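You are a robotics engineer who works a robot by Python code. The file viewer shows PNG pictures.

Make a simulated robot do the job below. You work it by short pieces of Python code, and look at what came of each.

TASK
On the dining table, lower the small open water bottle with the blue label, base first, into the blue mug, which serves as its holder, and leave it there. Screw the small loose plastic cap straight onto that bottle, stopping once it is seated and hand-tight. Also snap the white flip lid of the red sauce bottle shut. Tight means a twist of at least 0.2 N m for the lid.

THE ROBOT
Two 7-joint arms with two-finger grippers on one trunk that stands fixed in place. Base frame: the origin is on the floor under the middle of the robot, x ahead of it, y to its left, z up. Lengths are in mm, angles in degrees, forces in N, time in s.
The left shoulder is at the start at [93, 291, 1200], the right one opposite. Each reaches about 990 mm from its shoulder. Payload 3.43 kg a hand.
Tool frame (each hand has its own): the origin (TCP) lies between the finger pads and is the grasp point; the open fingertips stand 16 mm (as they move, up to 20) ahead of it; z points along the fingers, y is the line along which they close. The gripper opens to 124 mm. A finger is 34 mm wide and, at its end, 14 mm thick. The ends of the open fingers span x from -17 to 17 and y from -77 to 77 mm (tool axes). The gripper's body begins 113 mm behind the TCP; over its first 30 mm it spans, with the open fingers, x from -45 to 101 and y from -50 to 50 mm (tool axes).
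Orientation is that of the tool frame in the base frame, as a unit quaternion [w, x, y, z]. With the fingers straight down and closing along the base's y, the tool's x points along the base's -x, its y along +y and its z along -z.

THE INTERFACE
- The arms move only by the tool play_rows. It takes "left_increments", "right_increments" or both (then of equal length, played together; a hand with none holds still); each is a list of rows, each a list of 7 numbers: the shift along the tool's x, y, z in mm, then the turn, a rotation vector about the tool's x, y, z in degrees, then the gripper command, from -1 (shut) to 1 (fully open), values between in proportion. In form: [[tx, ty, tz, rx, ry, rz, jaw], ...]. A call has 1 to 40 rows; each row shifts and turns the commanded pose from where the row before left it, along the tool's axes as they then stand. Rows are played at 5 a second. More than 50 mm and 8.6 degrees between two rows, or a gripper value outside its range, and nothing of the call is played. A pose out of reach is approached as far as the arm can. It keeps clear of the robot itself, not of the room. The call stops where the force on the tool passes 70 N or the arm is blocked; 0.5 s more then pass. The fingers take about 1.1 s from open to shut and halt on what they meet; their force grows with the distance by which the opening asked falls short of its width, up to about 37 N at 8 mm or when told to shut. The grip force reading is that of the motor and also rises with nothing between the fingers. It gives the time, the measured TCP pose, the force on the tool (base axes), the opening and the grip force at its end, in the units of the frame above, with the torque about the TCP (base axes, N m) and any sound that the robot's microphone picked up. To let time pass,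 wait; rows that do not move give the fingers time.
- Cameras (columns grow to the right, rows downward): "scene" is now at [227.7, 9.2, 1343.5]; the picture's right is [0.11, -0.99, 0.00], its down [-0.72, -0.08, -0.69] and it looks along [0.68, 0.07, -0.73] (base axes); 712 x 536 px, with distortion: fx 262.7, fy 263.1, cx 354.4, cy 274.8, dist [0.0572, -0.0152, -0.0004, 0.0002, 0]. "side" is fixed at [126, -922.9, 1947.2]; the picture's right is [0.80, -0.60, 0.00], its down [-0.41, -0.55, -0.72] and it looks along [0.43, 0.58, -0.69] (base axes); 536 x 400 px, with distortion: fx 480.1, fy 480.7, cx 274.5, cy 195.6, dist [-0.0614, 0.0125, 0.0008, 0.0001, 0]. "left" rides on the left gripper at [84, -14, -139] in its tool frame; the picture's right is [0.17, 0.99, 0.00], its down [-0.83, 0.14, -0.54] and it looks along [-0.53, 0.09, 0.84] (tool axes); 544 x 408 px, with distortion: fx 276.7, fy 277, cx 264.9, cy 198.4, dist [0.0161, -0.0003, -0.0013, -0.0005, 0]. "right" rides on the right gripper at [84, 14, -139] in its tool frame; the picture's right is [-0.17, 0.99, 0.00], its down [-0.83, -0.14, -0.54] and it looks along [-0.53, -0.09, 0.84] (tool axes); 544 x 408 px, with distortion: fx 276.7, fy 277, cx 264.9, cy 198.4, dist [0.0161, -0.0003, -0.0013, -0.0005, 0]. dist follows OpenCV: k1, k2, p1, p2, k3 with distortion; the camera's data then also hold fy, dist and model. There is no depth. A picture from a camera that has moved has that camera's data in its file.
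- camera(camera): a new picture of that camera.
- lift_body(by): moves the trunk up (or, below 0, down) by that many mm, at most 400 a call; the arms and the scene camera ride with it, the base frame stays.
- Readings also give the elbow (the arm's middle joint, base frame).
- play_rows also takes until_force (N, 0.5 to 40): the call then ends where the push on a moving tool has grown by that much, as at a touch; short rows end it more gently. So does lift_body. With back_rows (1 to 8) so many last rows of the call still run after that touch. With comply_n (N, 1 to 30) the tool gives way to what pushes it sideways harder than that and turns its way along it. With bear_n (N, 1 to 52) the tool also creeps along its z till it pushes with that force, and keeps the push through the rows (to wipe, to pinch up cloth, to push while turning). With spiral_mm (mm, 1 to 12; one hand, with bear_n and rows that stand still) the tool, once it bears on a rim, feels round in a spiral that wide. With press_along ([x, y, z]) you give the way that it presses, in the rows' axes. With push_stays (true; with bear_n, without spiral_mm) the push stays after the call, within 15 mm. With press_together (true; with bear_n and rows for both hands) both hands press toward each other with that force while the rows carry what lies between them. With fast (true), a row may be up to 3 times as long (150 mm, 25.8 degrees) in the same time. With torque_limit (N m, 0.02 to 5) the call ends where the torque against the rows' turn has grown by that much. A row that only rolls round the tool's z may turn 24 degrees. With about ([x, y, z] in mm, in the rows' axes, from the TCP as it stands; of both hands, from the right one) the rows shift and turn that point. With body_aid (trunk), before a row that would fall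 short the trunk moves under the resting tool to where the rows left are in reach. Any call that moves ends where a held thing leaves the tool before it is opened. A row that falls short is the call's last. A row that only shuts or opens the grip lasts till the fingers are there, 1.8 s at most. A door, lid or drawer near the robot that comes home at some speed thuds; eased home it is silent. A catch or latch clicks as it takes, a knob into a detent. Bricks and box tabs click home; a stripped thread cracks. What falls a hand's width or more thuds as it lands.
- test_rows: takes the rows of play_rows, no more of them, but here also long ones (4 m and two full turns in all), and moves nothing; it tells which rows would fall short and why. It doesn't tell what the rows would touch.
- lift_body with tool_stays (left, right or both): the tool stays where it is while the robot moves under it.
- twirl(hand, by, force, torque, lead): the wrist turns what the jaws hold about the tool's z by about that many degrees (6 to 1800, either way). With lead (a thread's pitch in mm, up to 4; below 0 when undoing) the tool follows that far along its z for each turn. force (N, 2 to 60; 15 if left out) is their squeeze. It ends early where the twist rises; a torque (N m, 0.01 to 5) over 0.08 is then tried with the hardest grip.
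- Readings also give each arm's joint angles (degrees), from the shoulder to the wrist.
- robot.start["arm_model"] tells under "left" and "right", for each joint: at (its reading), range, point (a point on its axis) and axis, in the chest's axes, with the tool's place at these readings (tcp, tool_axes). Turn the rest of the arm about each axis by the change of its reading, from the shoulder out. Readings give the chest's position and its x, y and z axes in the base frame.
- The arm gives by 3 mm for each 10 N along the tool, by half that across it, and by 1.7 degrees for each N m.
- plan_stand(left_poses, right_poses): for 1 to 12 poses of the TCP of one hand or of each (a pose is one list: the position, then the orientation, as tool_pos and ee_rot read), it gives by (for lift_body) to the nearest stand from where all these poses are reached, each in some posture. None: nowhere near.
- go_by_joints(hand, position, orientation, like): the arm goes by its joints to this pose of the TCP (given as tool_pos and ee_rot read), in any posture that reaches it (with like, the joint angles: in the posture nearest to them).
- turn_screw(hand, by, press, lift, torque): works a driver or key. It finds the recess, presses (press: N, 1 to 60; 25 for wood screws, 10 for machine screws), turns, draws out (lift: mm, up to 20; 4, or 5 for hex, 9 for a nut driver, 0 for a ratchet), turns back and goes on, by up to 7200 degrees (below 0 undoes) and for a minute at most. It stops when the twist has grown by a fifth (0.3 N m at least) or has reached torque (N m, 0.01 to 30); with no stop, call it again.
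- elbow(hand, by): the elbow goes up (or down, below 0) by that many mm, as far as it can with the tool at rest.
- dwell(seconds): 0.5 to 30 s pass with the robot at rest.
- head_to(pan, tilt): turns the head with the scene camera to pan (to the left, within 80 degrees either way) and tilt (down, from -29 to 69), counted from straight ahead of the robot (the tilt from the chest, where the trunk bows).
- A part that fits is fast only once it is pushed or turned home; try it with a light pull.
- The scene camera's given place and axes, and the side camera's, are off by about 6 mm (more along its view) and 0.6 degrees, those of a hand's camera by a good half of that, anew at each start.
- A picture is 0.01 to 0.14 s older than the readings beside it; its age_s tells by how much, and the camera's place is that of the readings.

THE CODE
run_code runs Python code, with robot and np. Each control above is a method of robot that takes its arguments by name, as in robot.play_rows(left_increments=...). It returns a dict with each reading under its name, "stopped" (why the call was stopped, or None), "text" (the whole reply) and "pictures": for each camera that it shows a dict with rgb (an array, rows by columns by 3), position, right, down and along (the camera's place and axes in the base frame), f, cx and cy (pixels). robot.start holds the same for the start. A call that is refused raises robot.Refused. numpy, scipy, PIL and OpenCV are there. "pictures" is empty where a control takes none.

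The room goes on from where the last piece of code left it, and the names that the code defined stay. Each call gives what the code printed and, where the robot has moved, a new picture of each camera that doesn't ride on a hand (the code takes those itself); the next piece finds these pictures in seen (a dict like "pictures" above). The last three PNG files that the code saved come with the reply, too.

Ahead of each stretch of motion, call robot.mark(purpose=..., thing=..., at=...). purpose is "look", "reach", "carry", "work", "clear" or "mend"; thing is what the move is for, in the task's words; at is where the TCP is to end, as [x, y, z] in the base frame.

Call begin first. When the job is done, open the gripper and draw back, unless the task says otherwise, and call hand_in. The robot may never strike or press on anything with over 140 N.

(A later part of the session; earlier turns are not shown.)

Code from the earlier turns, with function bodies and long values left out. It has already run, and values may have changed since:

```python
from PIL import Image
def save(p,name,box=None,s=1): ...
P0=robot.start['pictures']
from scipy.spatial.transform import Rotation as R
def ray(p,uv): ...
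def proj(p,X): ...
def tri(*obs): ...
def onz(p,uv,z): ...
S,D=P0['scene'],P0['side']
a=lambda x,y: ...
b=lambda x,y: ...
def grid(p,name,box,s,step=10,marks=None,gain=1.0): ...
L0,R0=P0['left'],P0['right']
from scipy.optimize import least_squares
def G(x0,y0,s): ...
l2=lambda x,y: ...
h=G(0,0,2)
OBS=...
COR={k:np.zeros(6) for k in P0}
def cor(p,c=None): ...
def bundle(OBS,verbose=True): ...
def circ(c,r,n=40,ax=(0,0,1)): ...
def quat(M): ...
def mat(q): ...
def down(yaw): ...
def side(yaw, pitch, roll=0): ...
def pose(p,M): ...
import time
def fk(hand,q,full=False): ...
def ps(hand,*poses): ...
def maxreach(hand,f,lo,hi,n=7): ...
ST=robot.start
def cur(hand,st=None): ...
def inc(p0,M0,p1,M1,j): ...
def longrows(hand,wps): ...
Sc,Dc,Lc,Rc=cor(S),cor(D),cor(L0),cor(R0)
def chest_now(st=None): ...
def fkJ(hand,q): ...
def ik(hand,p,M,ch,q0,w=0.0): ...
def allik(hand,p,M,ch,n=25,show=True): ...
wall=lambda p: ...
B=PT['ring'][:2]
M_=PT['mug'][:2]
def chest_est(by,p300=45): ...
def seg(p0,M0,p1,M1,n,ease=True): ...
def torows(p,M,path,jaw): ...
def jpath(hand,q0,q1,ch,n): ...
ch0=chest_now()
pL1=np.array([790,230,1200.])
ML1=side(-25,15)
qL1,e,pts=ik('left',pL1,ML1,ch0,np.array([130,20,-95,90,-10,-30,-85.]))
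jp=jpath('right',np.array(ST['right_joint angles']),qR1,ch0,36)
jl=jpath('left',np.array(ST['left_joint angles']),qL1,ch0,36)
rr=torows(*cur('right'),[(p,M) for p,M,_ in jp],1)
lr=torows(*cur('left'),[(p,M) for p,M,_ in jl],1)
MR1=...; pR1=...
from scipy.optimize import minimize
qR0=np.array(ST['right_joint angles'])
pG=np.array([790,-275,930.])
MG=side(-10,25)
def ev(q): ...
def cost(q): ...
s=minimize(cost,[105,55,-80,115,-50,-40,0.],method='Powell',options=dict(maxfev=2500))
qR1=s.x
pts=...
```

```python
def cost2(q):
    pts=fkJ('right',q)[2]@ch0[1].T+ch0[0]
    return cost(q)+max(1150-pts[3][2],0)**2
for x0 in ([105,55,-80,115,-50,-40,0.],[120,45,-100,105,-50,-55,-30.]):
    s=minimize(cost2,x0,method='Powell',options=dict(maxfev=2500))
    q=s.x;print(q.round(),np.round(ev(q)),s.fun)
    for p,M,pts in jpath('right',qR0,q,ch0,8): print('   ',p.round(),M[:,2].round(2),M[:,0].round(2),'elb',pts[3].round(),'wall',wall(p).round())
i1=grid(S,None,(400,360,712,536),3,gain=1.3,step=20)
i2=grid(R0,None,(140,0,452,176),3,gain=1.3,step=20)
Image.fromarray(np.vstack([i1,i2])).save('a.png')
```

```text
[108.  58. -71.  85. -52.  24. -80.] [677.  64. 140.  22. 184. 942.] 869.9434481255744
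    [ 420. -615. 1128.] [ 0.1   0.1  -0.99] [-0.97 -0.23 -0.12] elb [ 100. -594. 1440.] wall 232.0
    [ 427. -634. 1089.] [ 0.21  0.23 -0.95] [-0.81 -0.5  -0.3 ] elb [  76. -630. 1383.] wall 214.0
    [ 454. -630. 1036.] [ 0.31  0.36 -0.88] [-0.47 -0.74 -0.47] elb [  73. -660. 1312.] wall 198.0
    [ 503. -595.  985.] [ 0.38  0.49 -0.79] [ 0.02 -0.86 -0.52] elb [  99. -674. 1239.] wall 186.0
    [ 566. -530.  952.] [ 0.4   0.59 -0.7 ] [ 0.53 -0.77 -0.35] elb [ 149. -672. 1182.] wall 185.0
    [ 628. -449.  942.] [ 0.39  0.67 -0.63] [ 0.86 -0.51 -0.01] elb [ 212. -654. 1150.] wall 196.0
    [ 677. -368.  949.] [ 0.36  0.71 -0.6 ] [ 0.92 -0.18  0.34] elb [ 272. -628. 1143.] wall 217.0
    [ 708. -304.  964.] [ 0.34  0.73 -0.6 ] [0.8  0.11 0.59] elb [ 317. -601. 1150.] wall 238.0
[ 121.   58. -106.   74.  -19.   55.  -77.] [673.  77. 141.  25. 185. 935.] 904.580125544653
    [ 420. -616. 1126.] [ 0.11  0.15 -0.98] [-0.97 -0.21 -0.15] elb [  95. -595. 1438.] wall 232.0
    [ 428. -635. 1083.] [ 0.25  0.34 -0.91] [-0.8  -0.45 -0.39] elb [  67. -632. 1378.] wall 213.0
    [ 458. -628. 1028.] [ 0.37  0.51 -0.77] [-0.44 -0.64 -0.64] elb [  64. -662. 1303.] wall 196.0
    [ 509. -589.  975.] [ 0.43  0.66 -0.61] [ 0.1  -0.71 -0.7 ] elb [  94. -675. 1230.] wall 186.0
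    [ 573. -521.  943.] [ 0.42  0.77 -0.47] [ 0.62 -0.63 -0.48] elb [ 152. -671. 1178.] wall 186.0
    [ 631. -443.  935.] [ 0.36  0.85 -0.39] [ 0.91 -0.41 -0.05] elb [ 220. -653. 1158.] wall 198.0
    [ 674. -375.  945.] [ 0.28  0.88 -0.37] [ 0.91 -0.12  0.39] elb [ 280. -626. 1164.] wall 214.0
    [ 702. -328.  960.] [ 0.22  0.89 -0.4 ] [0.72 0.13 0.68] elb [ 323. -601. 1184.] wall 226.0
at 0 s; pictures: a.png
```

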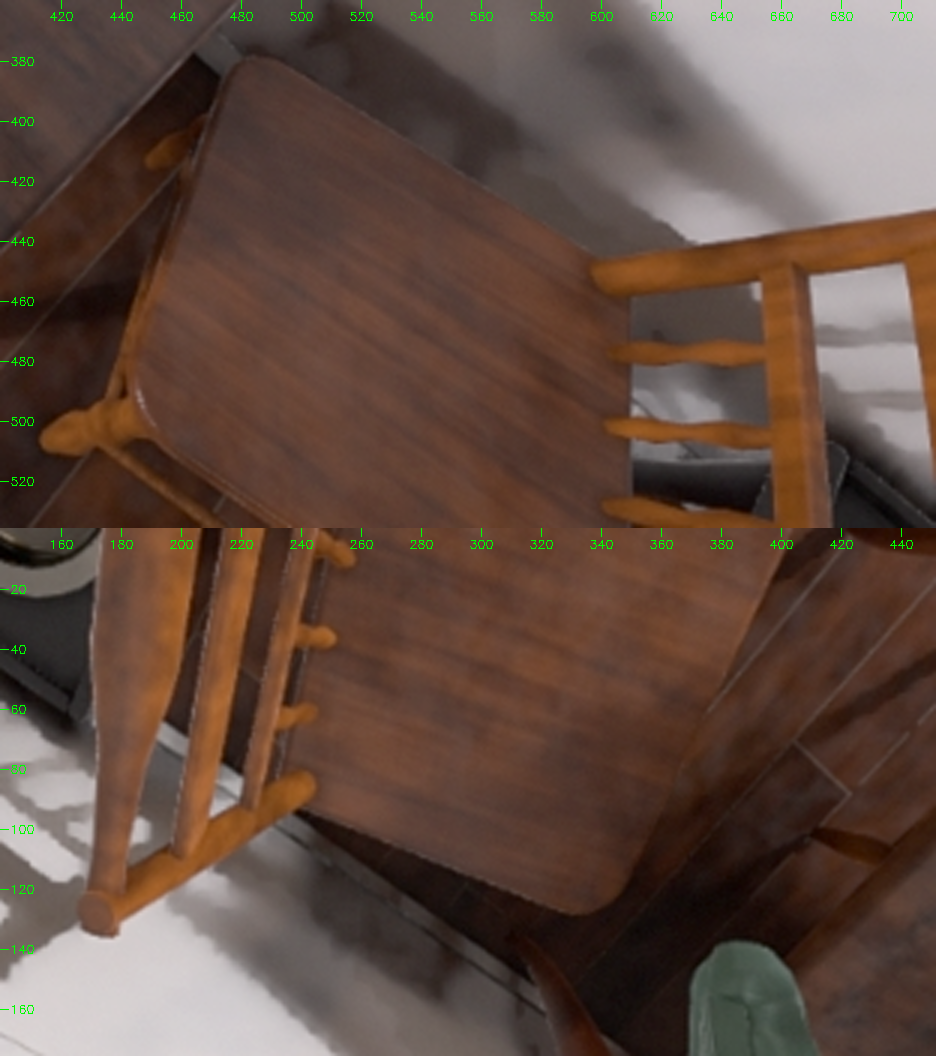

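```python
print('post base',tri((Sc,(600,452)),(Rc,(240,87))),'rail',tri((Sc,(661,449)),(Rc,(224,93))),tri((Sc,(707,446)),(Rc,(201,108))))
def cost2(q):
    pts=fkJ('right',q)[2]@ch0[1].T+ch0[0]
    return cost(q)+max(1060-pts[3][2],0)**2+max(220-pts[3][0],0)**2
sol=[]
for x0 in ([70,58,-55,115,-20,-25,-100.],[85,55,-75,110,-10,-20,-90.]):
    s=minimize(cost2,x0,method='Nelder-Mead',options=dict(maxfev=2500))
    q=s.x;print(q.round(),np.round(ev(q)),s.fun);sol.append(q)
    for p,M,pts in jpath('right',qR0,q,ch0,8): print('   ',p.round(),M[:,2].round(2),M[:,0].round(2),'elb',pts[3].round(),'wall',wall(p).round())
```

```text
post base (array([ 490.1, -675.4,  416.6]), [3.2, 3.2]) rail (array([ 468.5, -697.5,  582.5]), [3.2, 3.2]) (array([ 474.9, -748.1,  640.1]), [2.6, 2.6])
[ 72.  58. -10. 111. -75. -15. -72.] [619.  35. 105.  25. 185. 996.] 728.3175240833365
    [ 428. -603. 1126.] [ 0.07  0.03 -1.  ] [-0.96 -0.28 -0.08] elb [ 114. -592. 1442.] wall 235.0
    [ 442. -612. 1093.] [ 0.17  0.08 -0.98] [-0.77 -0.62 -0.18] elb [ 101. -627. 1390.] wall 219.0
    [ 469. -606. 1055.] [ 0.28  0.13 -0.95] [-0.4  -0.88 -0.24] elb [  98. -656. 1325.] wall 203.0
    [ 507. -583. 1021.] [ 0.39  0.19 -0.9 ] [ 0.07 -0.98 -0.18] elb [ 110. -672. 1253.] wall 191.0
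    [ 554. -543. 1000.] [ 0.49  0.25 -0.84] [ 0.49 -0.87  0.03] elb [ 137. -673. 1184.] wall 185.0
    [ 601. -490.  996.] [ 0.58  0.3  -0.76] [ 0.73 -0.6   0.31] elb [ 175. -660. 1126.] wall 187.0
    [ 641. -436. 1005.] [ 0.64  0.35 -0.68] [ 0.77 -0.29  0.57] elb [ 214. -638. 1084.] wall 196.0
    [ 669. -389. 1021.] [ 0.69  0.38 -0.62] [ 0.68 -0.04  0.73] elb [ 248. -614. 1059.] wall 208.0
[ 72.  58. -13. 113. -75. -19. -66.] [626.  34. 110.  25. 185. 985.] 729.7436617506374
    [ 427. -605. 1125.] [ 0.07  0.03 -1.  ] [-0.96 -0.27 -0.08] elb [ 113. -592. 1442.] wall 234.0
    [ 440. -614. 1089.] [ 0.16  0.07 -0.98] [-0.78 -0.6  -0.17] elb [ 101. -627. 1390.] wall 218.0
    [ 466. -610. 1049.] [ 0.27  0.11 -0.96] [-0.44 -0.87 -0.23] elb [  98. -656. 1325.] wall 202.0
    [ 505. -586. 1014.] [ 0.38  0.16 -0.91] [ 0.01 -0.98 -0.17] elb [ 110. -673. 1252.] wall 190.0
    [ 552. -545.  991.] [ 0.48  0.22 -0.85] [ 0.43 -0.9   0.02] elb [ 138. -673. 1183.] wall 185.0
    [ 600. -491.  985.] [ 0.57  0.26 -0.78] [ 0.69 -0.66  0.29] elb [ 175. -660. 1125.] wall 187.0
    [ 640. -435.  994.] [ 0.64  0.31 -0.7 ] [ 0.76 -0.36  0.54] elb [ 215. -637. 1084.] wall 197.0
    [ 668. -387. 1010.] [ 0.69  0.34 -0.64] [ 0.7  -0.11  0.7 ] elb [ 249. -614. 1059.] wall 210.0
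at 0 s; pictures: none, as the robot has not moved
```

```python
def show(r,hands=('left','right')):
    global ST
    ST=r
    print('t',r.get('clock'),'stopped',r['stopped'],{k:v for k,v in r.items() if k not in robot.start})
    for hd in hands:
        print(hd,r[hd+'_tool_pos'],'F',r[hd+'_force'],'T',r[hd+'_ft_torque'],'gap',r[hd+'_finger_gap'],'grip',r[hd+'_grasp_force'],'q',r[hd+'_joint angles'],'elb',r[hd+'_elbow'])
def cam(name):
    p=robot.camera(camera=name)['pictures'][name];p['cam']=name;return p
q=sol[1];p,M,_=jpath('right',qR0,q,ch0,1)[0]
robot.mark(purpose='reach',thing='small open water bottle with the blue label',at=[float(B[0]),float(B[1]),846.])
r=robot.go_by_joints(hand='right',position=[float(v) for v in p],orientation=[float(v) for v in quat(M)],like=[float(v) for v in q]);show(r)
print(r['chest position'])
R1=cam('right');save(R1,'a.png',None,2)
```

```text
t 5.4 stopped None {}
left [557.2, 197.4, 1087.1] F [0.0, 0.2, -0.8] T [0.02, 0.03, 0.01] gap 123.9 grip 0.1 q [160.0, 25.4, -107.8, 100.0, -83.6, 32.2, 161.2] elb [390.0, 425.8, 1411.2]
right [669.5, -387.2, 1010.8] F [0.0, 0.3, -0.2] T [0.02, 0.02, 0.04] gap 124.1 grip 0.0 q [73.0, 59.2, -14.5, 112.6, -73.8, -18.2, -65.3] elb [246.8, -617.4, 1061.6]
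[76.8, 0.7, 1210.4]
at 5 s; pictures: scene, side, a.png
```

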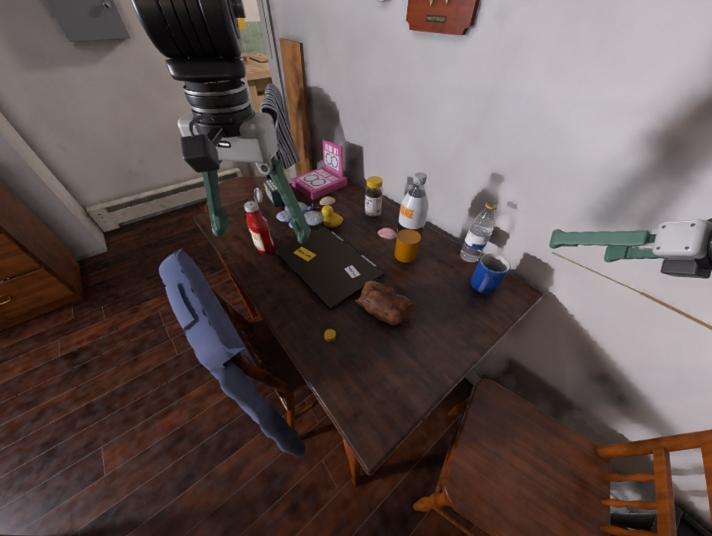

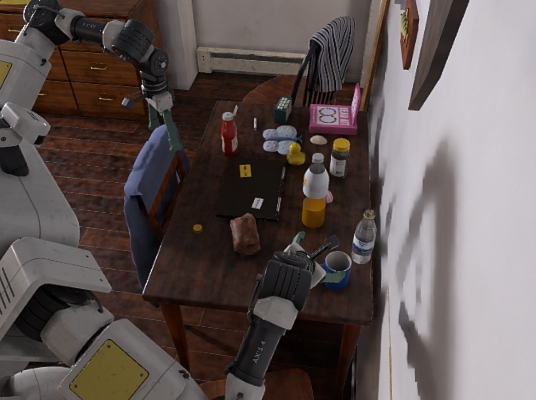

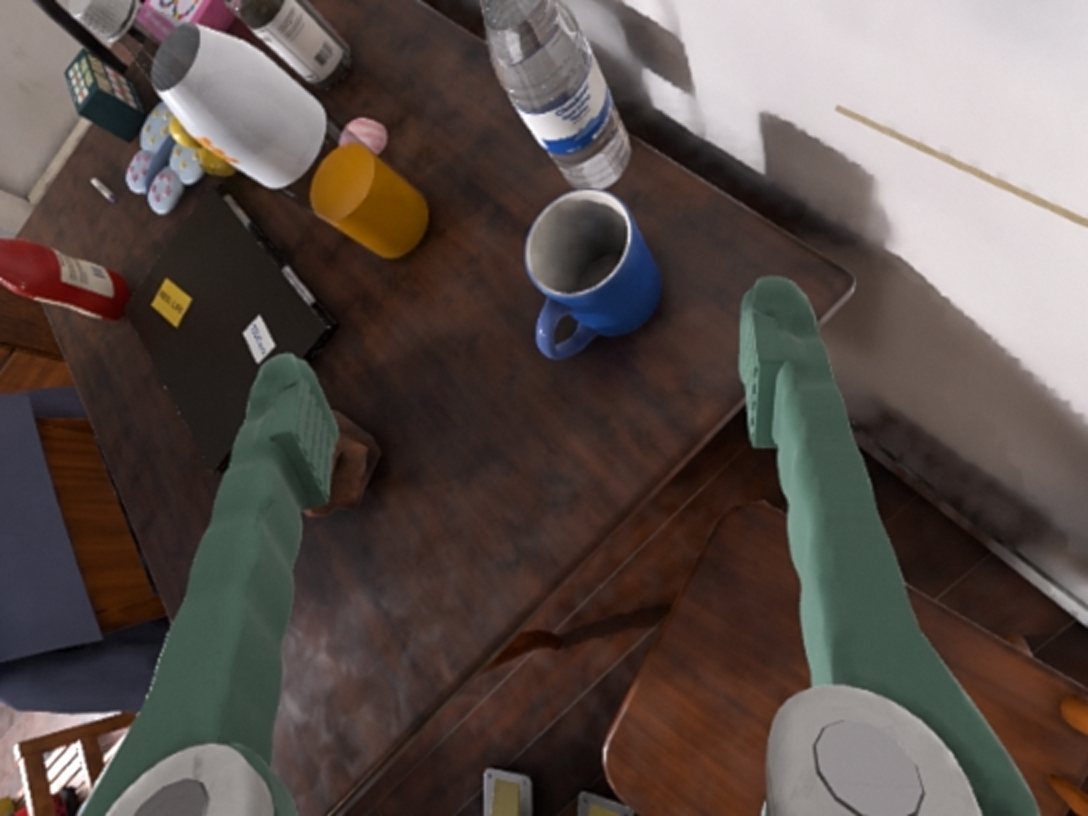

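```python
MG=side(-15,20);pG=np.array([*B,846.]);pPre=pG-MG[:,2]*115
print(robot.test_rows(right_increments=longrows('right',[(pPre,MG),(pG,MG),([*B,965],MG),([*M_,965],side(0,20)),([*M_,850],side(0,20)),([740,-323,885],side(0,20))]))['text'])
print(robot.test_rows(right_increments=longrows('right',[(pPre,MG),(pG,MG),([*B,965],MG),([*M_,965],MG),([*M_,850],MG),([740,-303,885],MG)]))['text'])
pts=np.vstack([circ([*B,724],31.5),circ([*B,830],31.5),circ([*B,785],31.5),circ([*B,860],31.5),circ([*M_,819],40),circ([*M_,722],37)])
grid(R1,'a.png',(220,0,360,190),6,marks=proj(cor(R1),pts),gain=1.3);
```

```text
every row is in reach
every row is in reach
at 5 s; pictures: scene, side, a.png
```

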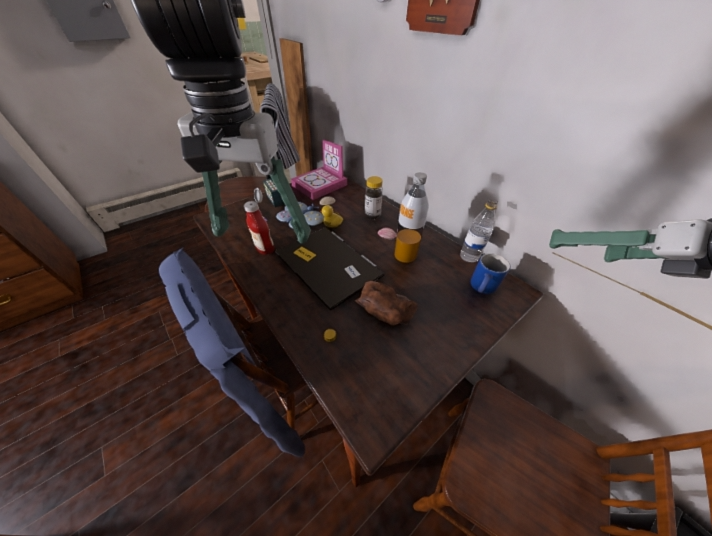

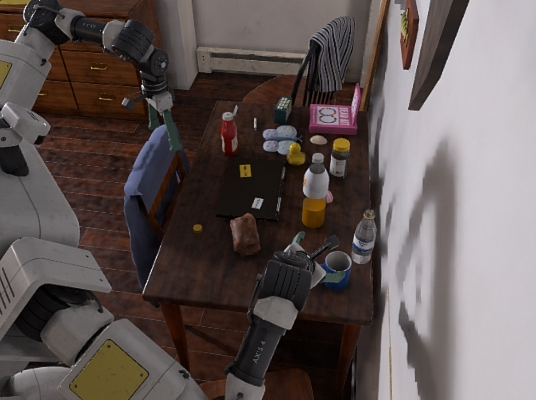

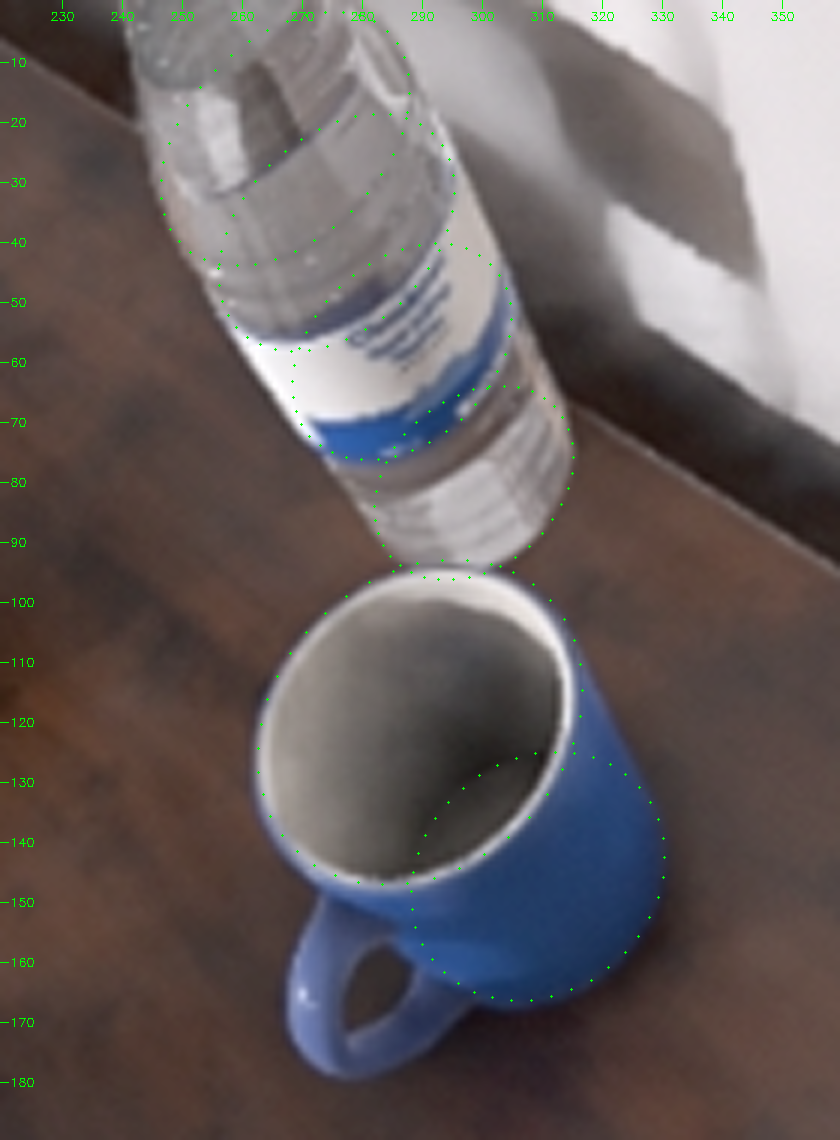

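```python
CMD={hd:cur(hd) for hd in ('left','right')}
JW=lambda g:float(g/62-1)
def play(left=None,right=None,lj=None,rj=None,test=False,fresh=False,**kw):
    args={}
    for hd,path,j in (('left',left,lj),('right',right,rj)):
        if path is not None:
            p,M=cur(hd) if fresh else CMD[hd]
            args[hd+'_increments']=torows(p,M,path,j)
    if test: return robot.test_rows(**args)['text']
    r=robot.play_rows(**args,**kw)
    show(r,[k.split('_')[0] for k in args])
    for hd,path in (('left',left),('right',right)):
        if path is not None:
            CMD[hd]=(np.array(path[-1][0],float),path[-1][1]) if not r['stopped'] and not any(k in kw for k in('bear_n','comply_n')) else cur(hd)
            p,M=cur(hd);print(hd,'err',(p-path[-1][0]).round(1),R.from_matrix(M@path[-1][1].T).as_rotvec(degrees=True).round(2))
    return r
robot.mark(purpose='reach',thing='small open water bottle with the blue label',at=[float(v) for v in pG])
r=play(right=seg(*CMD['right'],pPre,MG,12),rj=np.linspace(1,JW(88),12))
R2=cam('right')
pts=np.vstack([circ([*B,724],31.5),circ([*B,830],31.5),circ([*B,785],31.5),circ([*B,860],31.5),circ([*B,923.5],17),circ([*M_,819],40)])
grid(R2,'a.png',(120,0,420,408),3,marks=proj(cor(R2),pts),gain=1.2,step=20);
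```

```text
t 8.1 stopped None {"right joints allow a turn about the tool's z of": [210.0, -170.0]}
right [843.9, -273.3, 883.3] F [0.1, 0.1, 0.1] T [0.0, 0.0, -0.01] gap 87.5 grip 0.0 q [88.4, 31.6, -77.2, 86.1, 22.5, -64.8, -114.3] elb [380.7, -466.4, 1008.6]
right err [-0.9  0.7 -2. ] [ 0.04  0.37 -0.02]
at 8 s; pictures: scene, side, a.png
```

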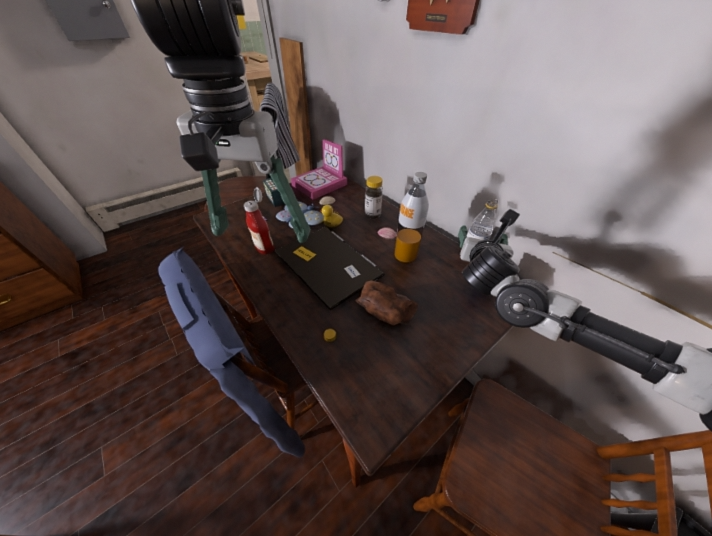

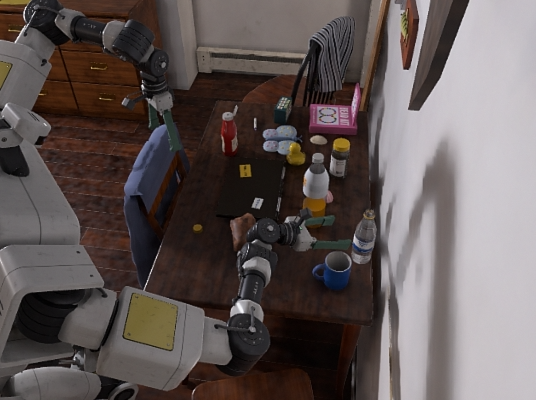

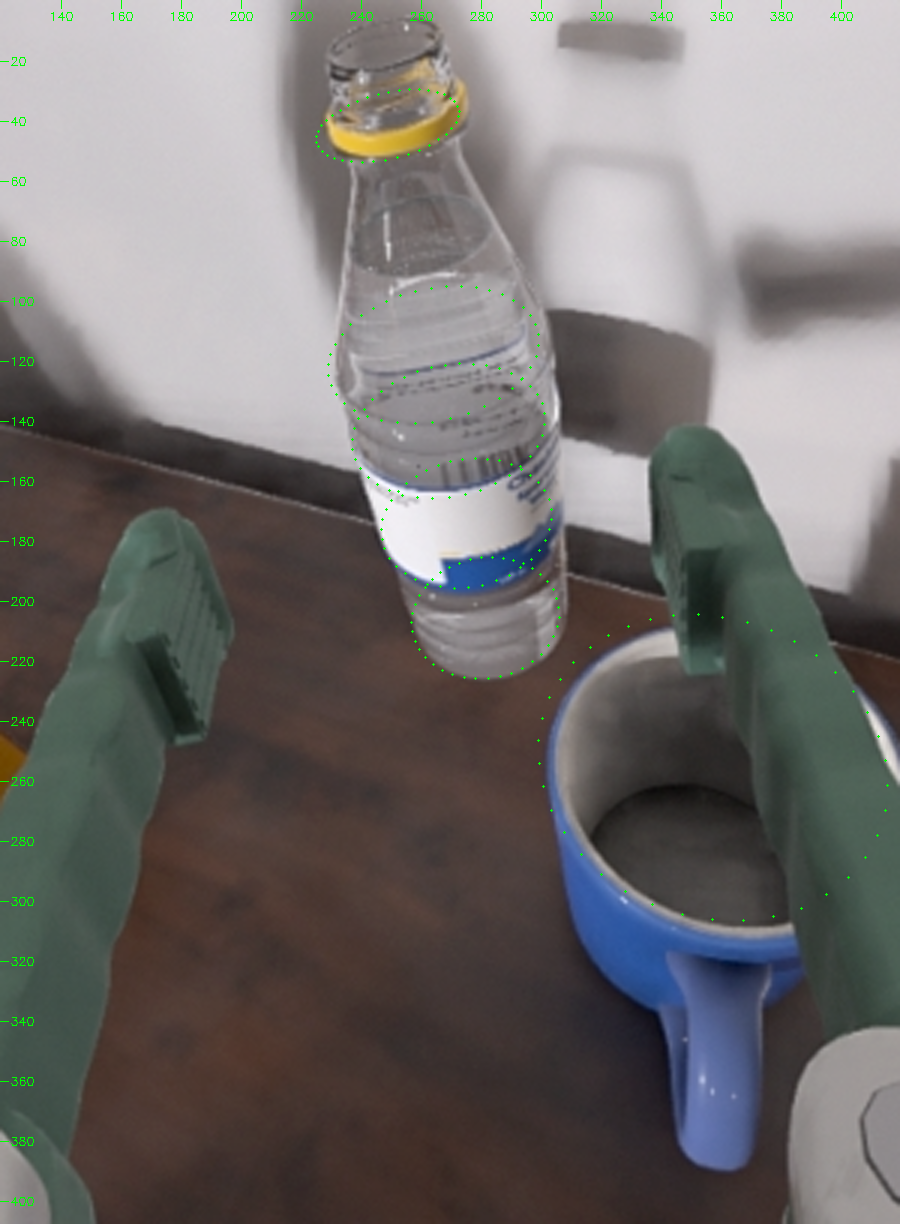

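```python
from scipy.ndimage import map_coordinates, gaussian_filter
def edges(p,c,r,chan,sign,w=6,n=72,thr=5,keep=None,ax=(0,0,1)):
    pc=cor(p);X=circ(c,r,n,ax);uv=proj(pc,X);t=np.roll(uv,-1,0)-np.roll(uv,1,0);nn=np.c_[t[:,1],-t[:,0]];nn/=np.linalg.norm(nn,axis=1)[:,None]
    if ((uv-uv.mean(0))*nn).sum()<0: nn=-nn
    I=gaussian_filter(chan(p['rgb'].astype(float)),.6);out=[]
    s=np.arange(-w,w+.01,.1)
    for i in range(n):
        if keep and not keep(uv[i],X[i]): continue
        q=uv[i]+s[:,None]*nn[i]
        if q.min()<1 or q[:,0].max()>I.shape[1]-2 or q[:,1].max()>I.shape[0]-2: continue
        g=sign*np.gradient(map_coordinates(I,[q[:,1],q[:,0]],order=3),s);k=g.argmax()
        if g[k]>thr and 0<k<len(s)-1: out.append(q[k])
    return np.array(out)
def cdist(pc,c,r,uv,ax=(0,0,1)):
    E=proj(pc,circ(c,r,180,ax));t=np.roll(E,-1,0)-np.roll(E,1,0);t/=np.linalg.norm(t,axis=1)[:,None]
    k=np.linalg.norm(uv[:,None]-E[None],axis=2).argmin(1);d=uv-E[k]
    return d[:,0]*t[k,1]-d[:,1]*t[k,0]
blue=lambda I:(I[...,2]-I[...,0])-0.5*I[...,0]
a3=G(120,0,3);a1=G(220,0,6)
CIR={'mugrim':dict(x=np.array([820,-323,817,38.]),obs=[
 (R2,np.array([a3(*p) for p in [(554,750),(562,710),(585,672),(625,641),(665,629),(563,808),(585,848),(620,886),(660,914),(710,935),(760,941),(790,938),(860,695),(885,730)]])),
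 (R1,np.array([a1(*p) for p in [(257,750),(268,690),(310,625),(375,580),(445,566),(510,585),(555,630),(572,690),(560,755),(520,820),(460,868),(385,887),(315,870),(272,820)]]))])}
def fitc(d):
    s=least_squares(lambda x:np.concatenate([cdist(cor(p),x[:3],x[3],uv) for p,uv in d['obs']]),d['x'],loss='soft_l1',f_scale=.5,diff_step=1e-5);d['x']=s.x;return s.x.round(2),np.sqrt((s.fun**2).mean()).round(2)
print(fitc(CIR['mugrim']))
x=CIR['mugrim']['x']
CIR['mugrim']['obs']=[(R2,edges(R2,x[:3],x[3],blue,1,w=2.5,thr=12,keep=lambda uv,X:uv[0]<340 or (uv[1]>290 and uv[0]<380) or (uv[0]>408 and uv[1]<262))),(R1,edges(R1,x[:3],x[3],blue,1,w=2,thr=12))]
print(fitc(CIR['mugrim']))
x=CIR['mugrim']['x'];print('scene/side centre resid',proj(cor(S),x[:3])[0]-OBS['mug'][0][1],proj(cor(D),x[:3])[0]-OBS['mug'][1][1])
grid(R2,'a.png',(205,0,325,235),5,gain=1.1)
grid(R1,'b.png',(50,60,230,200),6,gain=1.4)
grid(R2,'c.png',(290,190,450,400),5,marks=np.vstack([CIR['mugrim']['obs'][0][1],proj(cor(R2),np.vstack([circ(x[:3],36),circ([x[0],x[1],727],34)]))]),gain=1.3);
```

```text
(array([ 815.85, -322.97,  824.08,   38.64]), np.float64(1.18))
(array([ 816.06, -323.27,  822.97,   38.52]), np.float64(0.78))
scene/side centre resid [1.20995153 0.11119014] [-1.16474852  0.2483838 ]
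at 8 s; pictures: a.png, b.png, c.png
```

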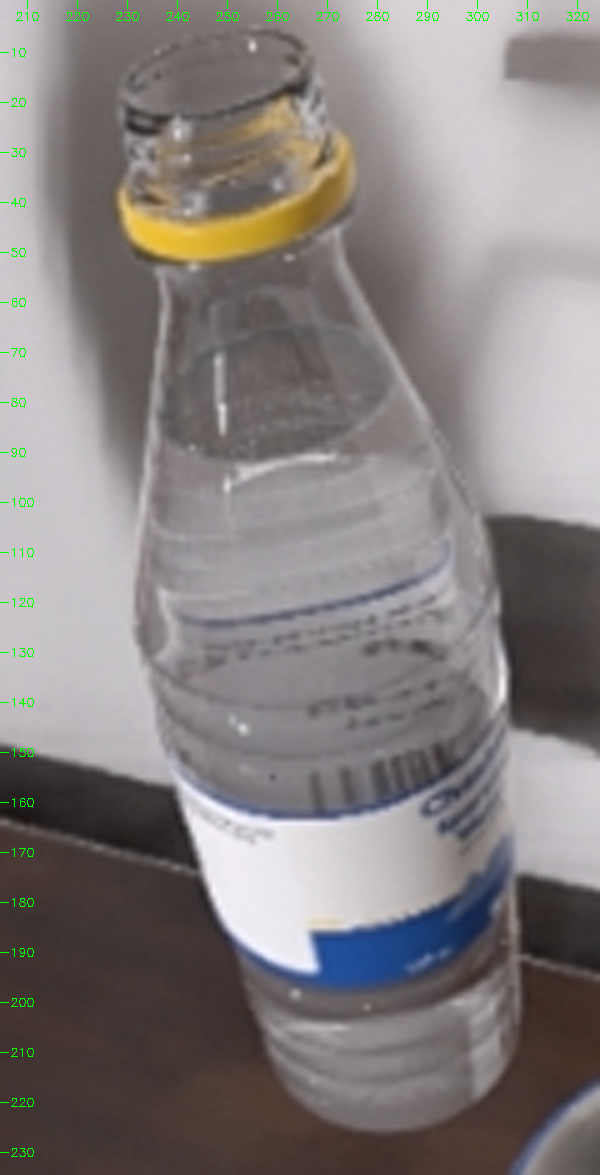

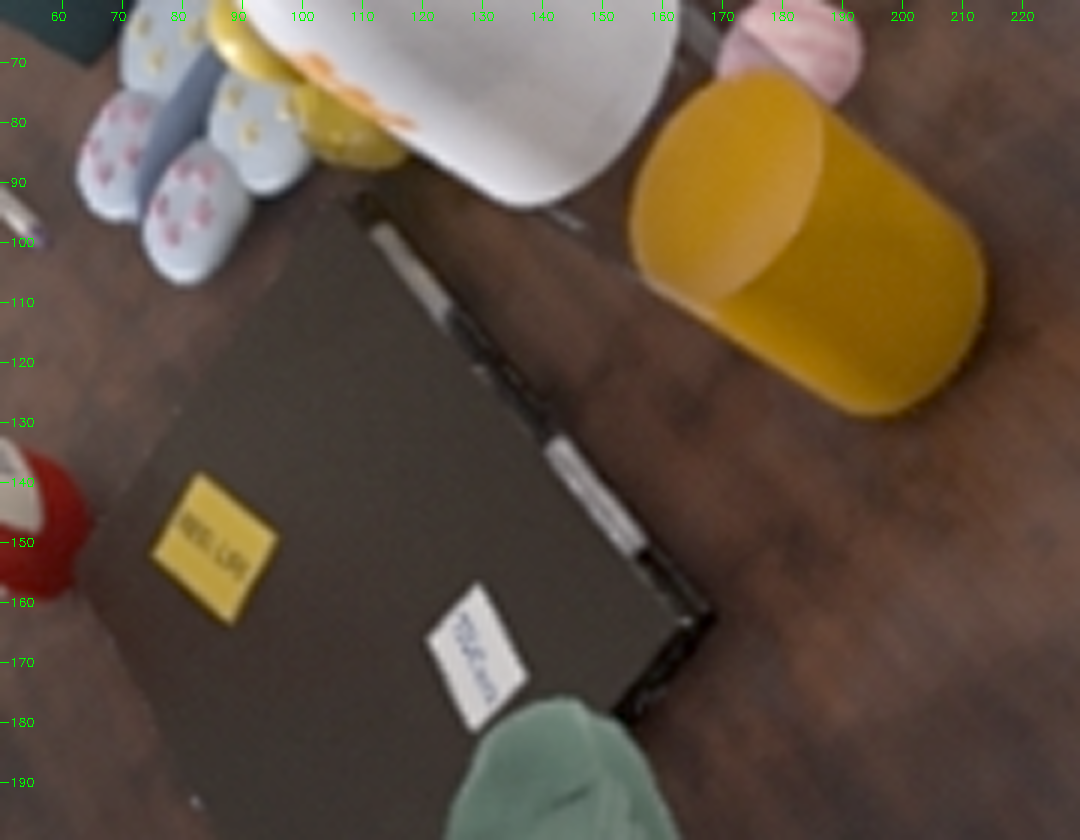

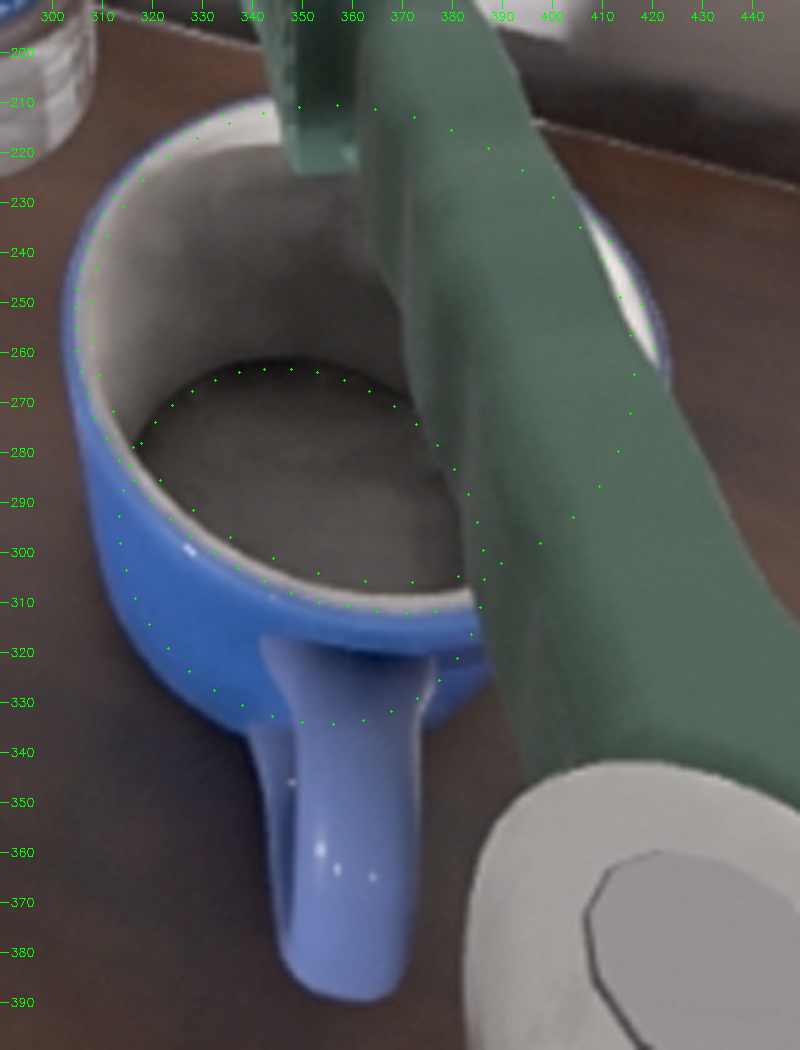

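```python
def camoff(p,hd,st=None):
    t,M=cur(hd,st);return (M.T@(p['position']-t)).round(2),(M.T@p['along']).round(4),(M.T@p['right']).round(4)
print(camoff(R0,'right',robot.start));print(camoff(R2,'right'));print(camoff(L0,'left',robot.start))
for i in range(3):
    r=robot.camera(camera='right');print([k for k in r if k!='pictures'][:5],r['pictures']['right']['position'],r.get('right_tool_pos'))
print(camoff(cam('left'),'left'))
i1=grid(R2,None,(140,160,210,260),8,gain=1.5);i2=grid(R2,None,(320,135,390,235),8,gain=1.5)
Image.fromarray(np.hstack([i1,i2])).save('a.png')
i1=grid(R2,None,(30,335,160,408),6,gain=1.1);i2=grid(R2,None,(375,335,505,408),6,gain=1.1)
Image.fromarray(np.vstack([i1,i2])).save('b.png')
```

```text
(array([  82.5,   11.8, -136.7]), array([-0.5324, -0.0896,  0.8417]), array([-0.1651,  0.9863,  0.0006]))
(array([  85.51,   13.69, -137.98]), array([-0.5319, -0.0897,  0.8421]), array([-0.1659,  0.9862,  0.0001]))
(array([  82.85,  -13.53, -139.27]), array([-0.5308,  0.0881,  0.843 ]), array([0.1642, 0.9864, 0.0001]))
['stopped', 'text', 'taken'] [ 744.2 -260.6 1011.5] None
['stopped', 'text', 'taken'] [ 744.2 -260.6 1011.5] None
['stopped', 'text', 'taken'] [ 744.2 -260.6 1011.5] None
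(array([  82.85,  -13.53, -139.17]), array([-0.5308,  0.0886,  0.8429]), array([ 0.1643,  0.9864, -0.0004]))
at 8 s; pictures: a.png, b.png
```

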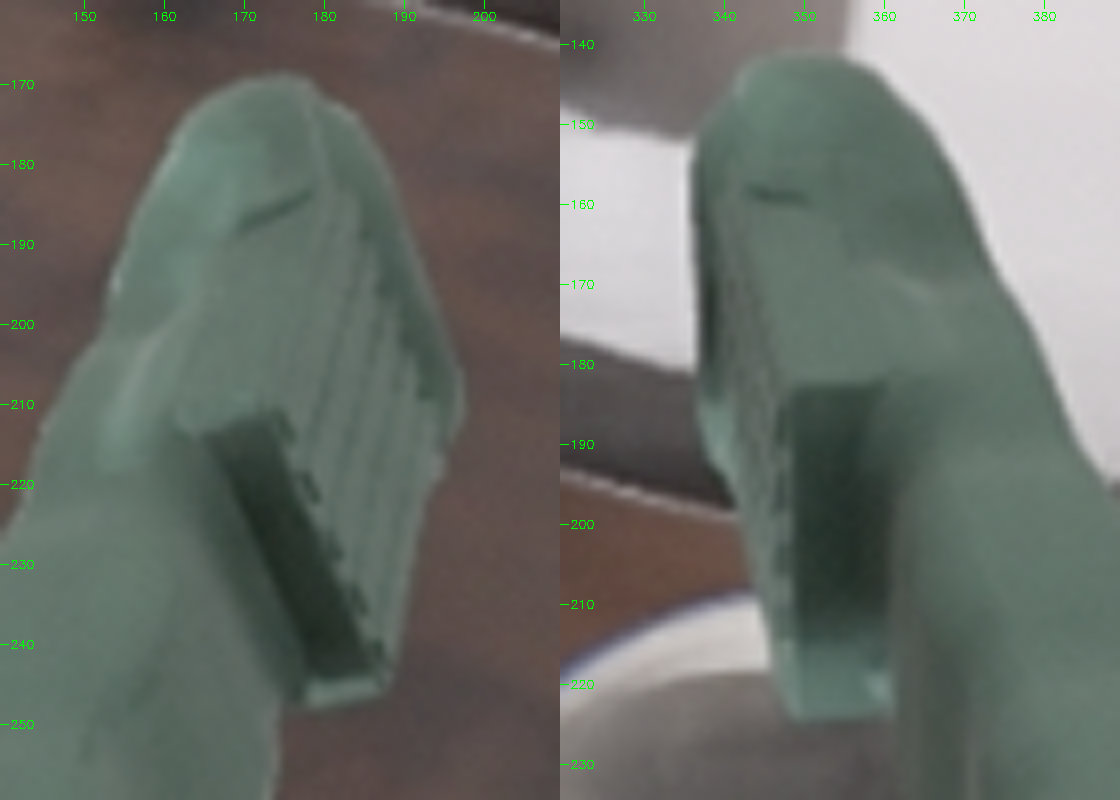

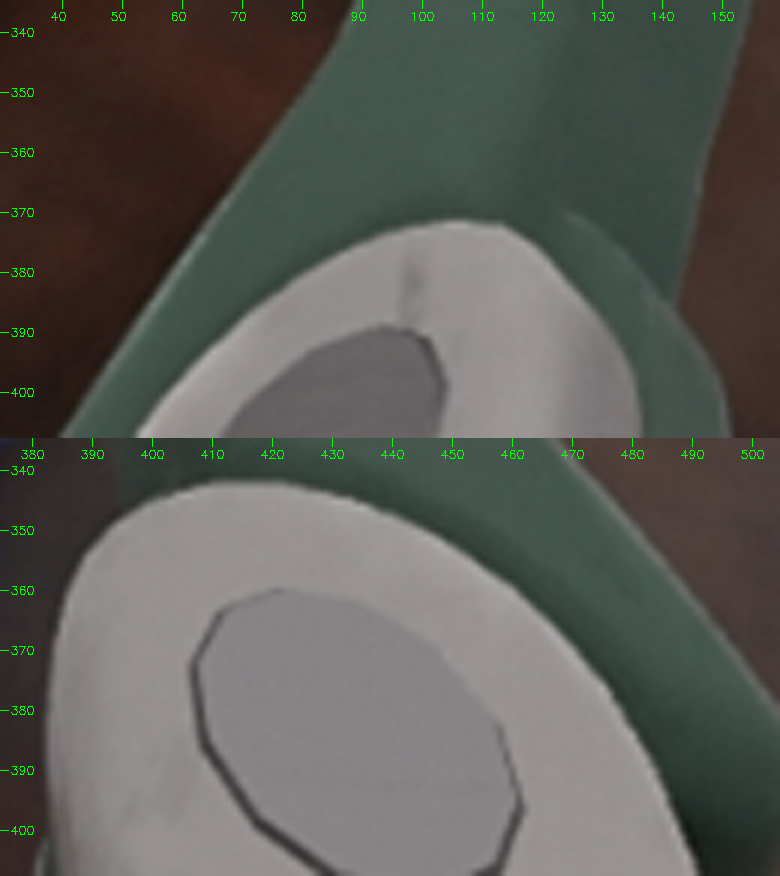

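```python
def toolcam(p,hd,st=None):
    t,M=cur(hd,st);q=cor(p)
    q['position']=M.T@(q['position']-t)
    for k in('right','down','along'): q[k]=M.T@q[k]
    return q
def onplane(p,uv,n,d):
    o,r=ray(p,uv);n=np.array(n,float);return (o+r*(d-o@n)/(r@n)).round(2)
T2=toolcam(R2,'right');print(T2['position'])
for uv in [(174,210.5),(348.5,182.5),(188,246.5),(348.3,224.5)]: print(onplane(T2,uv,[0,0,1],-12),onplane(T2,uv,[0,0,1],-16))
for uv in [(178.5,183.2),(343,158.3),(174,210.5),(348.5,182.5)]: print(onplane(T2,uv,[1,0,0],15))
g=G(205,0,5)
lab_top=dict(x=np.array([949,-303,832,31.]),obs=[(R2,np.array([g(*p) for p in [(172,760),(190,788),(222,808),(270,819),(320,819),(380,808),(430,785),(470,755),(500,720)]])),(R1,np.array([a1(*p) for p in [(222,307),(245,330),(285,342),(330,335),(375,310),(410,275),(440,225)]]))])
lab_bot=dict(x=np.array([949,-303,785,31.]),obs=[(R2,np.array([g(*p) for p in [(232,940),(260,967),(300,983),(350,988),(410,975),(460,948),(495,915),(512,880)]])),(R1,np.array([a1(*p) for p in [(318,443),(345,459),(385,463),(430,446),(470,415),(500,370),(512,325)]]))])
print(fitc(lab_top),fitc(lab_bot))
for r_ in (15.5,16,16.5):
    uv=np.array([g(*p) for p in [(119,200),(130,215),(160,224),(200,222),(250,212),(295,195),(330,172),(346,150),(340,132)]])
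    s=least_squares(lambda x:cdist(cor(R2),x,r_,uv),[949,-303,926.],diff_step=1e-5);print(r_,s.x.round(1),s.fun.std().round(2))
for z in (935,938,941): print(onz(cor(R2),g(218,74),z))
for z in (924,927,930): print(onz(cor(R2),g(232,170),z))
```

```text
[  85.37887286   13.19203159 -136.05582963]
[  8.62 -50.24 -12.  ] [ 11.1 -48.2 -16. ]
[  9.69  43.7  -12.  ] [ 12.13  42.72 -16.  ]
[-17.73 -51.09 -12.  ] [-14.41 -49.02 -16.  ]
[-17.74  43.24 -12.  ] [-14.42  42.27 -16.  ]
[ 15.   -50.67   7.26]
[15.   45.23  5.65]
[ 15.   -44.97 -22.31]
[ 15.    41.56 -20.7 ]
(array([ 947.24, -303.52,  834.89,   32.44]), np.float64(0.81)) (array([ 944.35, -302.95,  789.95,   32.74]), np.float64(0.69))
15.5 [ 940.3 -302.3  932.1] 0.35
16 [ 946.4 -303.6  929.6] 0.35
16.5 [ 952.8 -305.   927. ] 0.35
[ 961.  -307.8  935. ]
[ 952.4 -305.9  938. ]
[ 943.9 -304.   941. ]
[ 957.9 -306.5  924. ]
[ 950.6 -304.9  927. ]
[ 943.2 -303.4  930. ]
at 8 s; pictures: none, as the robot has not moved
```

```python
def ortho(r,al):
    r=np.array(r,float);al=np.array(al,float);M=np.array([r,np.cross(al,r),al]).T;u,_,vt=np.linalg.svd(M);return u@vt
MNT={'right':(np.array([84,14,-139.]),ortho([-.1655,.9862,0],[-.5322,-.0894,.8419])),'left':(np.array([84,-14,-139.]),ortho([.1655,.9862,0],[-.5322,.0894,.8419]))}
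def camtcp(p):
    t,Mm=MNT[p['cam']];M=ortho(p['right'],p['along'])@Mm.T;return p['position']-M@t,M
def tcam(hd):
    q=dict(P0[hd]);t,Mm=MNT[hd];q['position']=t;q['right'],q['down'],q['along']=Mm.T;return q
TC={hd:tcam(hd) for hd in MNT}
print('camtcp',camtcp(R0)[0],camtcp(R1)[0],camtcp(R2)[0])
b1=G(50,60,6)
for k,uv in dict(st1=(150,553),st2=(200,471),st3=(280,539),st4=(232,626),w1=(425,641),w2=(479,582),w3=(529,678),w4=(473,735),juice=(729,187)).items(): OBS[k].append((R1,b1(*uv)))
OBS['scr']=[(S,(553,253)),(R0,h(686,552)),(R1,h(836,107))]
# symmetric finger corner pairs: (hand, uv of -y, uv of +y, x prior, z prior)
SYM=[('right',(174,210.5),(348.5,182.5),13,-17),('right',(188,246.5),(348.3,224.5),-13,-17),('right',(178.5,183.2),(343,158.3),14,7),
     ('left',(160.3,179.8),(376.8,210.3),13,-19),('left',(162.5,219),(359.8,244.2),-13,-19)]
CIR['labtop']=lab_top;CIR['labbot']=lab_bot
CIR['ringtop']=dict(x=np.array([947,-303.6,929.6,16]),obs=[(R2,np.array([g(*p) for p in [(119,200),(130,215),(160,224),(200,222),(250,212),(295,195),(330,172),(346,150),(340,132)]]))])
def extra(P,C):
    return list((P['mug']-C['mugrim'][:3])/.7)+list((P['ring']+[0,0,2.5]-C['ringtop'][:3])/1)+list((C['labtop'][:2]-C['ringtop'][:2])/.3)+list((C['labbot'][:2]-C['ringtop'][:2])/.3)+[(C['labtop'][3]-C['labbot'][3])/.3]
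from scipy.sparse import lil_matrix
def bundle2(extra,show_=()):
    names=list(OBS);cams=['scene','side','left','right'];cn=list(CIR)
    pics={}
    for o in list(OBS.values())+[c['obs'] for c in CIR.values()]:
        for p,uv in o: pics[id(p)]=p
    ids=list(pics)
    x0=np.concatenate([COR[c] for c in cams]+[np.zeros(6*len(ids))]+[tri(*[(cor(p),uv) for p,uv in OBS[n]])[0] for n in names]+[CIR[c]['x'] for c in cn]+[[s[3],48,s[4]] for s in SYM])
    sig={'scene':[4,4,7,.4,.4,.4],'side':[4,4,7,.4,.4,.4],'left':[2,2,3.5,.25,.25,.25],'right':[2,2,3.5,.25,.25,.25]}
    o1=24+6*len(ids);o2=o1+3*len(names);o3=o2+4*len(cn)
    def res(dx):
        x=x0+dx;r=[];cc={c:x[6*i:6*i+6] for i,c in enumerate(cams)}
        pc={k:cor(pics[k],cc[pics[k]['cam']]+x[24+6*i:30+6*i]) for i,k in enumerate(ids)}
        r+=list((x[24:o1].reshape(-1,6)/[.8,.8,.8,.06,.06,.06]).ravel())
        P={n:x[o1+3*j:o1+3*j+3] for j,n in enumerate(names)};C={n:x[o2+4*j:o2+4*j+4] for j,n in enumerate(cn)}
        for n in names:
            for p,uv in OBS[n]: r+=list((proj(pc[id(p)],P[n])[0]-uv)/.4)
        for n in cn:
            for p,uv in CIR[n]['obs']: r+=list(cdist(pc[id(p)],C[n][:3],C[n][3],uv)/(.5*max(1,np.sqrt(len(uv)/10))))
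        tc={hd:cor(TC[hd],cc[hd]) for hd in TC}
        for j,s in enumerate(SYM):
            X=x[o3+3*j:o3+3*j+3];r+=list((proj(tc[s[0]],[X*[1,-1,1],X])-[s[1],s[2]]).ravel()/.5)+[(X[0]-s[3])/3,(X[2]-s[4])/5]
        for c in cams: r+=list(cc[c]/sig[c])
        return np.array(r+extra(P,C))
    def jac(dx):
        f=res(dx);return np.array([(res(dx+1e-3*e)-f)/1e-3 for e in np.eye(len(dx))]).T
    s=least_squares(res,np.zeros_like(x0),jac,loss='soft_l1',f_scale=2,max_nfev=15,x_scale=5.);x=x0+s.x
    sd=np.sqrt(np.diag(np.linalg.pinv(s.jac.T@s.jac)))
    for i,c in enumerate(cams): COR[c]=x[6*i:6*i+6];print(c,COR[c].round(2),sd[6*i:6*i+6].round(2))
    for i,k in enumerate(ids): print('  pic',pics[k]['cam'],x[24+6*i:27+6*i].round(1),end='')
    print('\nrms',np.sqrt((s.fun**2).mean()))
    for j,n in enumerate(cn): CIR[n]['x']=x[o2+4*j:o2+4*j+4];print(n,CIR[n]['x'].round(1),sd[o2+4*j:o2+4*j+4].round(1))
    out={n:x[o1+3*j:o1+3*j+3] for j,n in enumerate(names)}
    for n in show_: print(n,out[n].round(1))
    return out
t=time.time();PT=bundle2(extra,['cap','ring','mug','nozzle','lidtip','tcorner','boxb']);print(time.time()-t)
```

```text
camtcp [ 422.73493061 -590.94507183 1146.62566282] [ 669.68087623 -385.23553361 1009.31464322] [ 845.46980664 -273.35425618  884.39864197]
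scene [ 3.9   0.63  1.44  0.22 -0.39 -0.53] [2.21 2.23 2.42 0.16 0.16 0.12]
side [-1.03 -1.49  5.9  -0.32  0.2  -0.26] [3.42 3.22 3.86 0.13 0.14 0.14]
left [-1.71 -0.25 -2.1   0.03 -0.09  0.03] [0.6  1.34 2.17 0.14 0.16 0.1 ]
right [ 1.81 -1.01  4.88  0.26 -0.13  0.48] [0.4  1.19 1.79 0.14 0.08 0.1 ]
  pic scene [0.1 0.  0. ]  pic side [-0.  -0.1  0.1]  pic left [-0.1  0.1 -0.1]  pic right [ 0.1  0.6 -0.2]  pic right [-0.1 -0.1 -0. ]  pic right [-0.5 -0.3  0.4]
rms 0.5069200405518443
mugrim [ 817.1 -324.8  820.9   38.3] [1.1 0.7 1.8 0.2]
labtop [ 945.8 -305.2  835.3   32.3] [1.6 0.8 1.8 0.4]
labbot [ 945.8 -305.   786.9   32.3] [1.6 0.7 2.  0.4]
ringtop [ 945.7 -305.1  928.    15.8] [1.6 0.8 1.6 0.2]
cap [582.1 112.5 739.3]
ring [ 945.3 -304.4  924.9]
mug [ 817.3 -324.6  820.9]
nozzle [907.3 409.  901.6]
lidtip [936.5 388.4 941.7]
tcorner [ 810.4 -493.7  721. ]
boxb [1243.7  313.8  727.8]
13.793550252914429
at 8 s; pictures: none, as the robot has not moved
```

```python
B=np.array([945.8,-305.1]);M_=np.array([817.1,-324.8]);pG=np.array([*B,848.])
robot.mark(purpose='reach',thing='small open water bottle with the blue label',at=[float(v) for v in pG])
path=seg(*CMD['right'],pG,MG,7)
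r=play(right=path+[path[-1]]*4,rj=[JW(88)]*7+[JW(78),JW(70),JW(60),JW(60)])
R3=cam('right');print(camtcp(R3)[0]);save(R3,'a.png',None,2)
```

```text
t 11.6 stopped None {'left_mean force': [0.0, 0.05, -0.16], 'right_mean force': [-0.08, -0.22, 0.17], "right joints allow a turn about the tool's z of": [190.0, -150.0]}
right [945.1, -305.3, 847.5] F [0.5, -0.4, 0.7] T [0.02, 0.0, -0.04] gap 60.2 grip 2.1 q [90.7, 20.9, -71.2, 55.2, 11.9, -44.7, -109.2] elb [410.5, -401.4, 1012.1]
right err [-0.7 -0.2 -0.5] [0.16 0.52 0.05]
[ 944.23877855 -305.05462537  846.99394724]
at 12 s; pictures: scene, side, a.png
```

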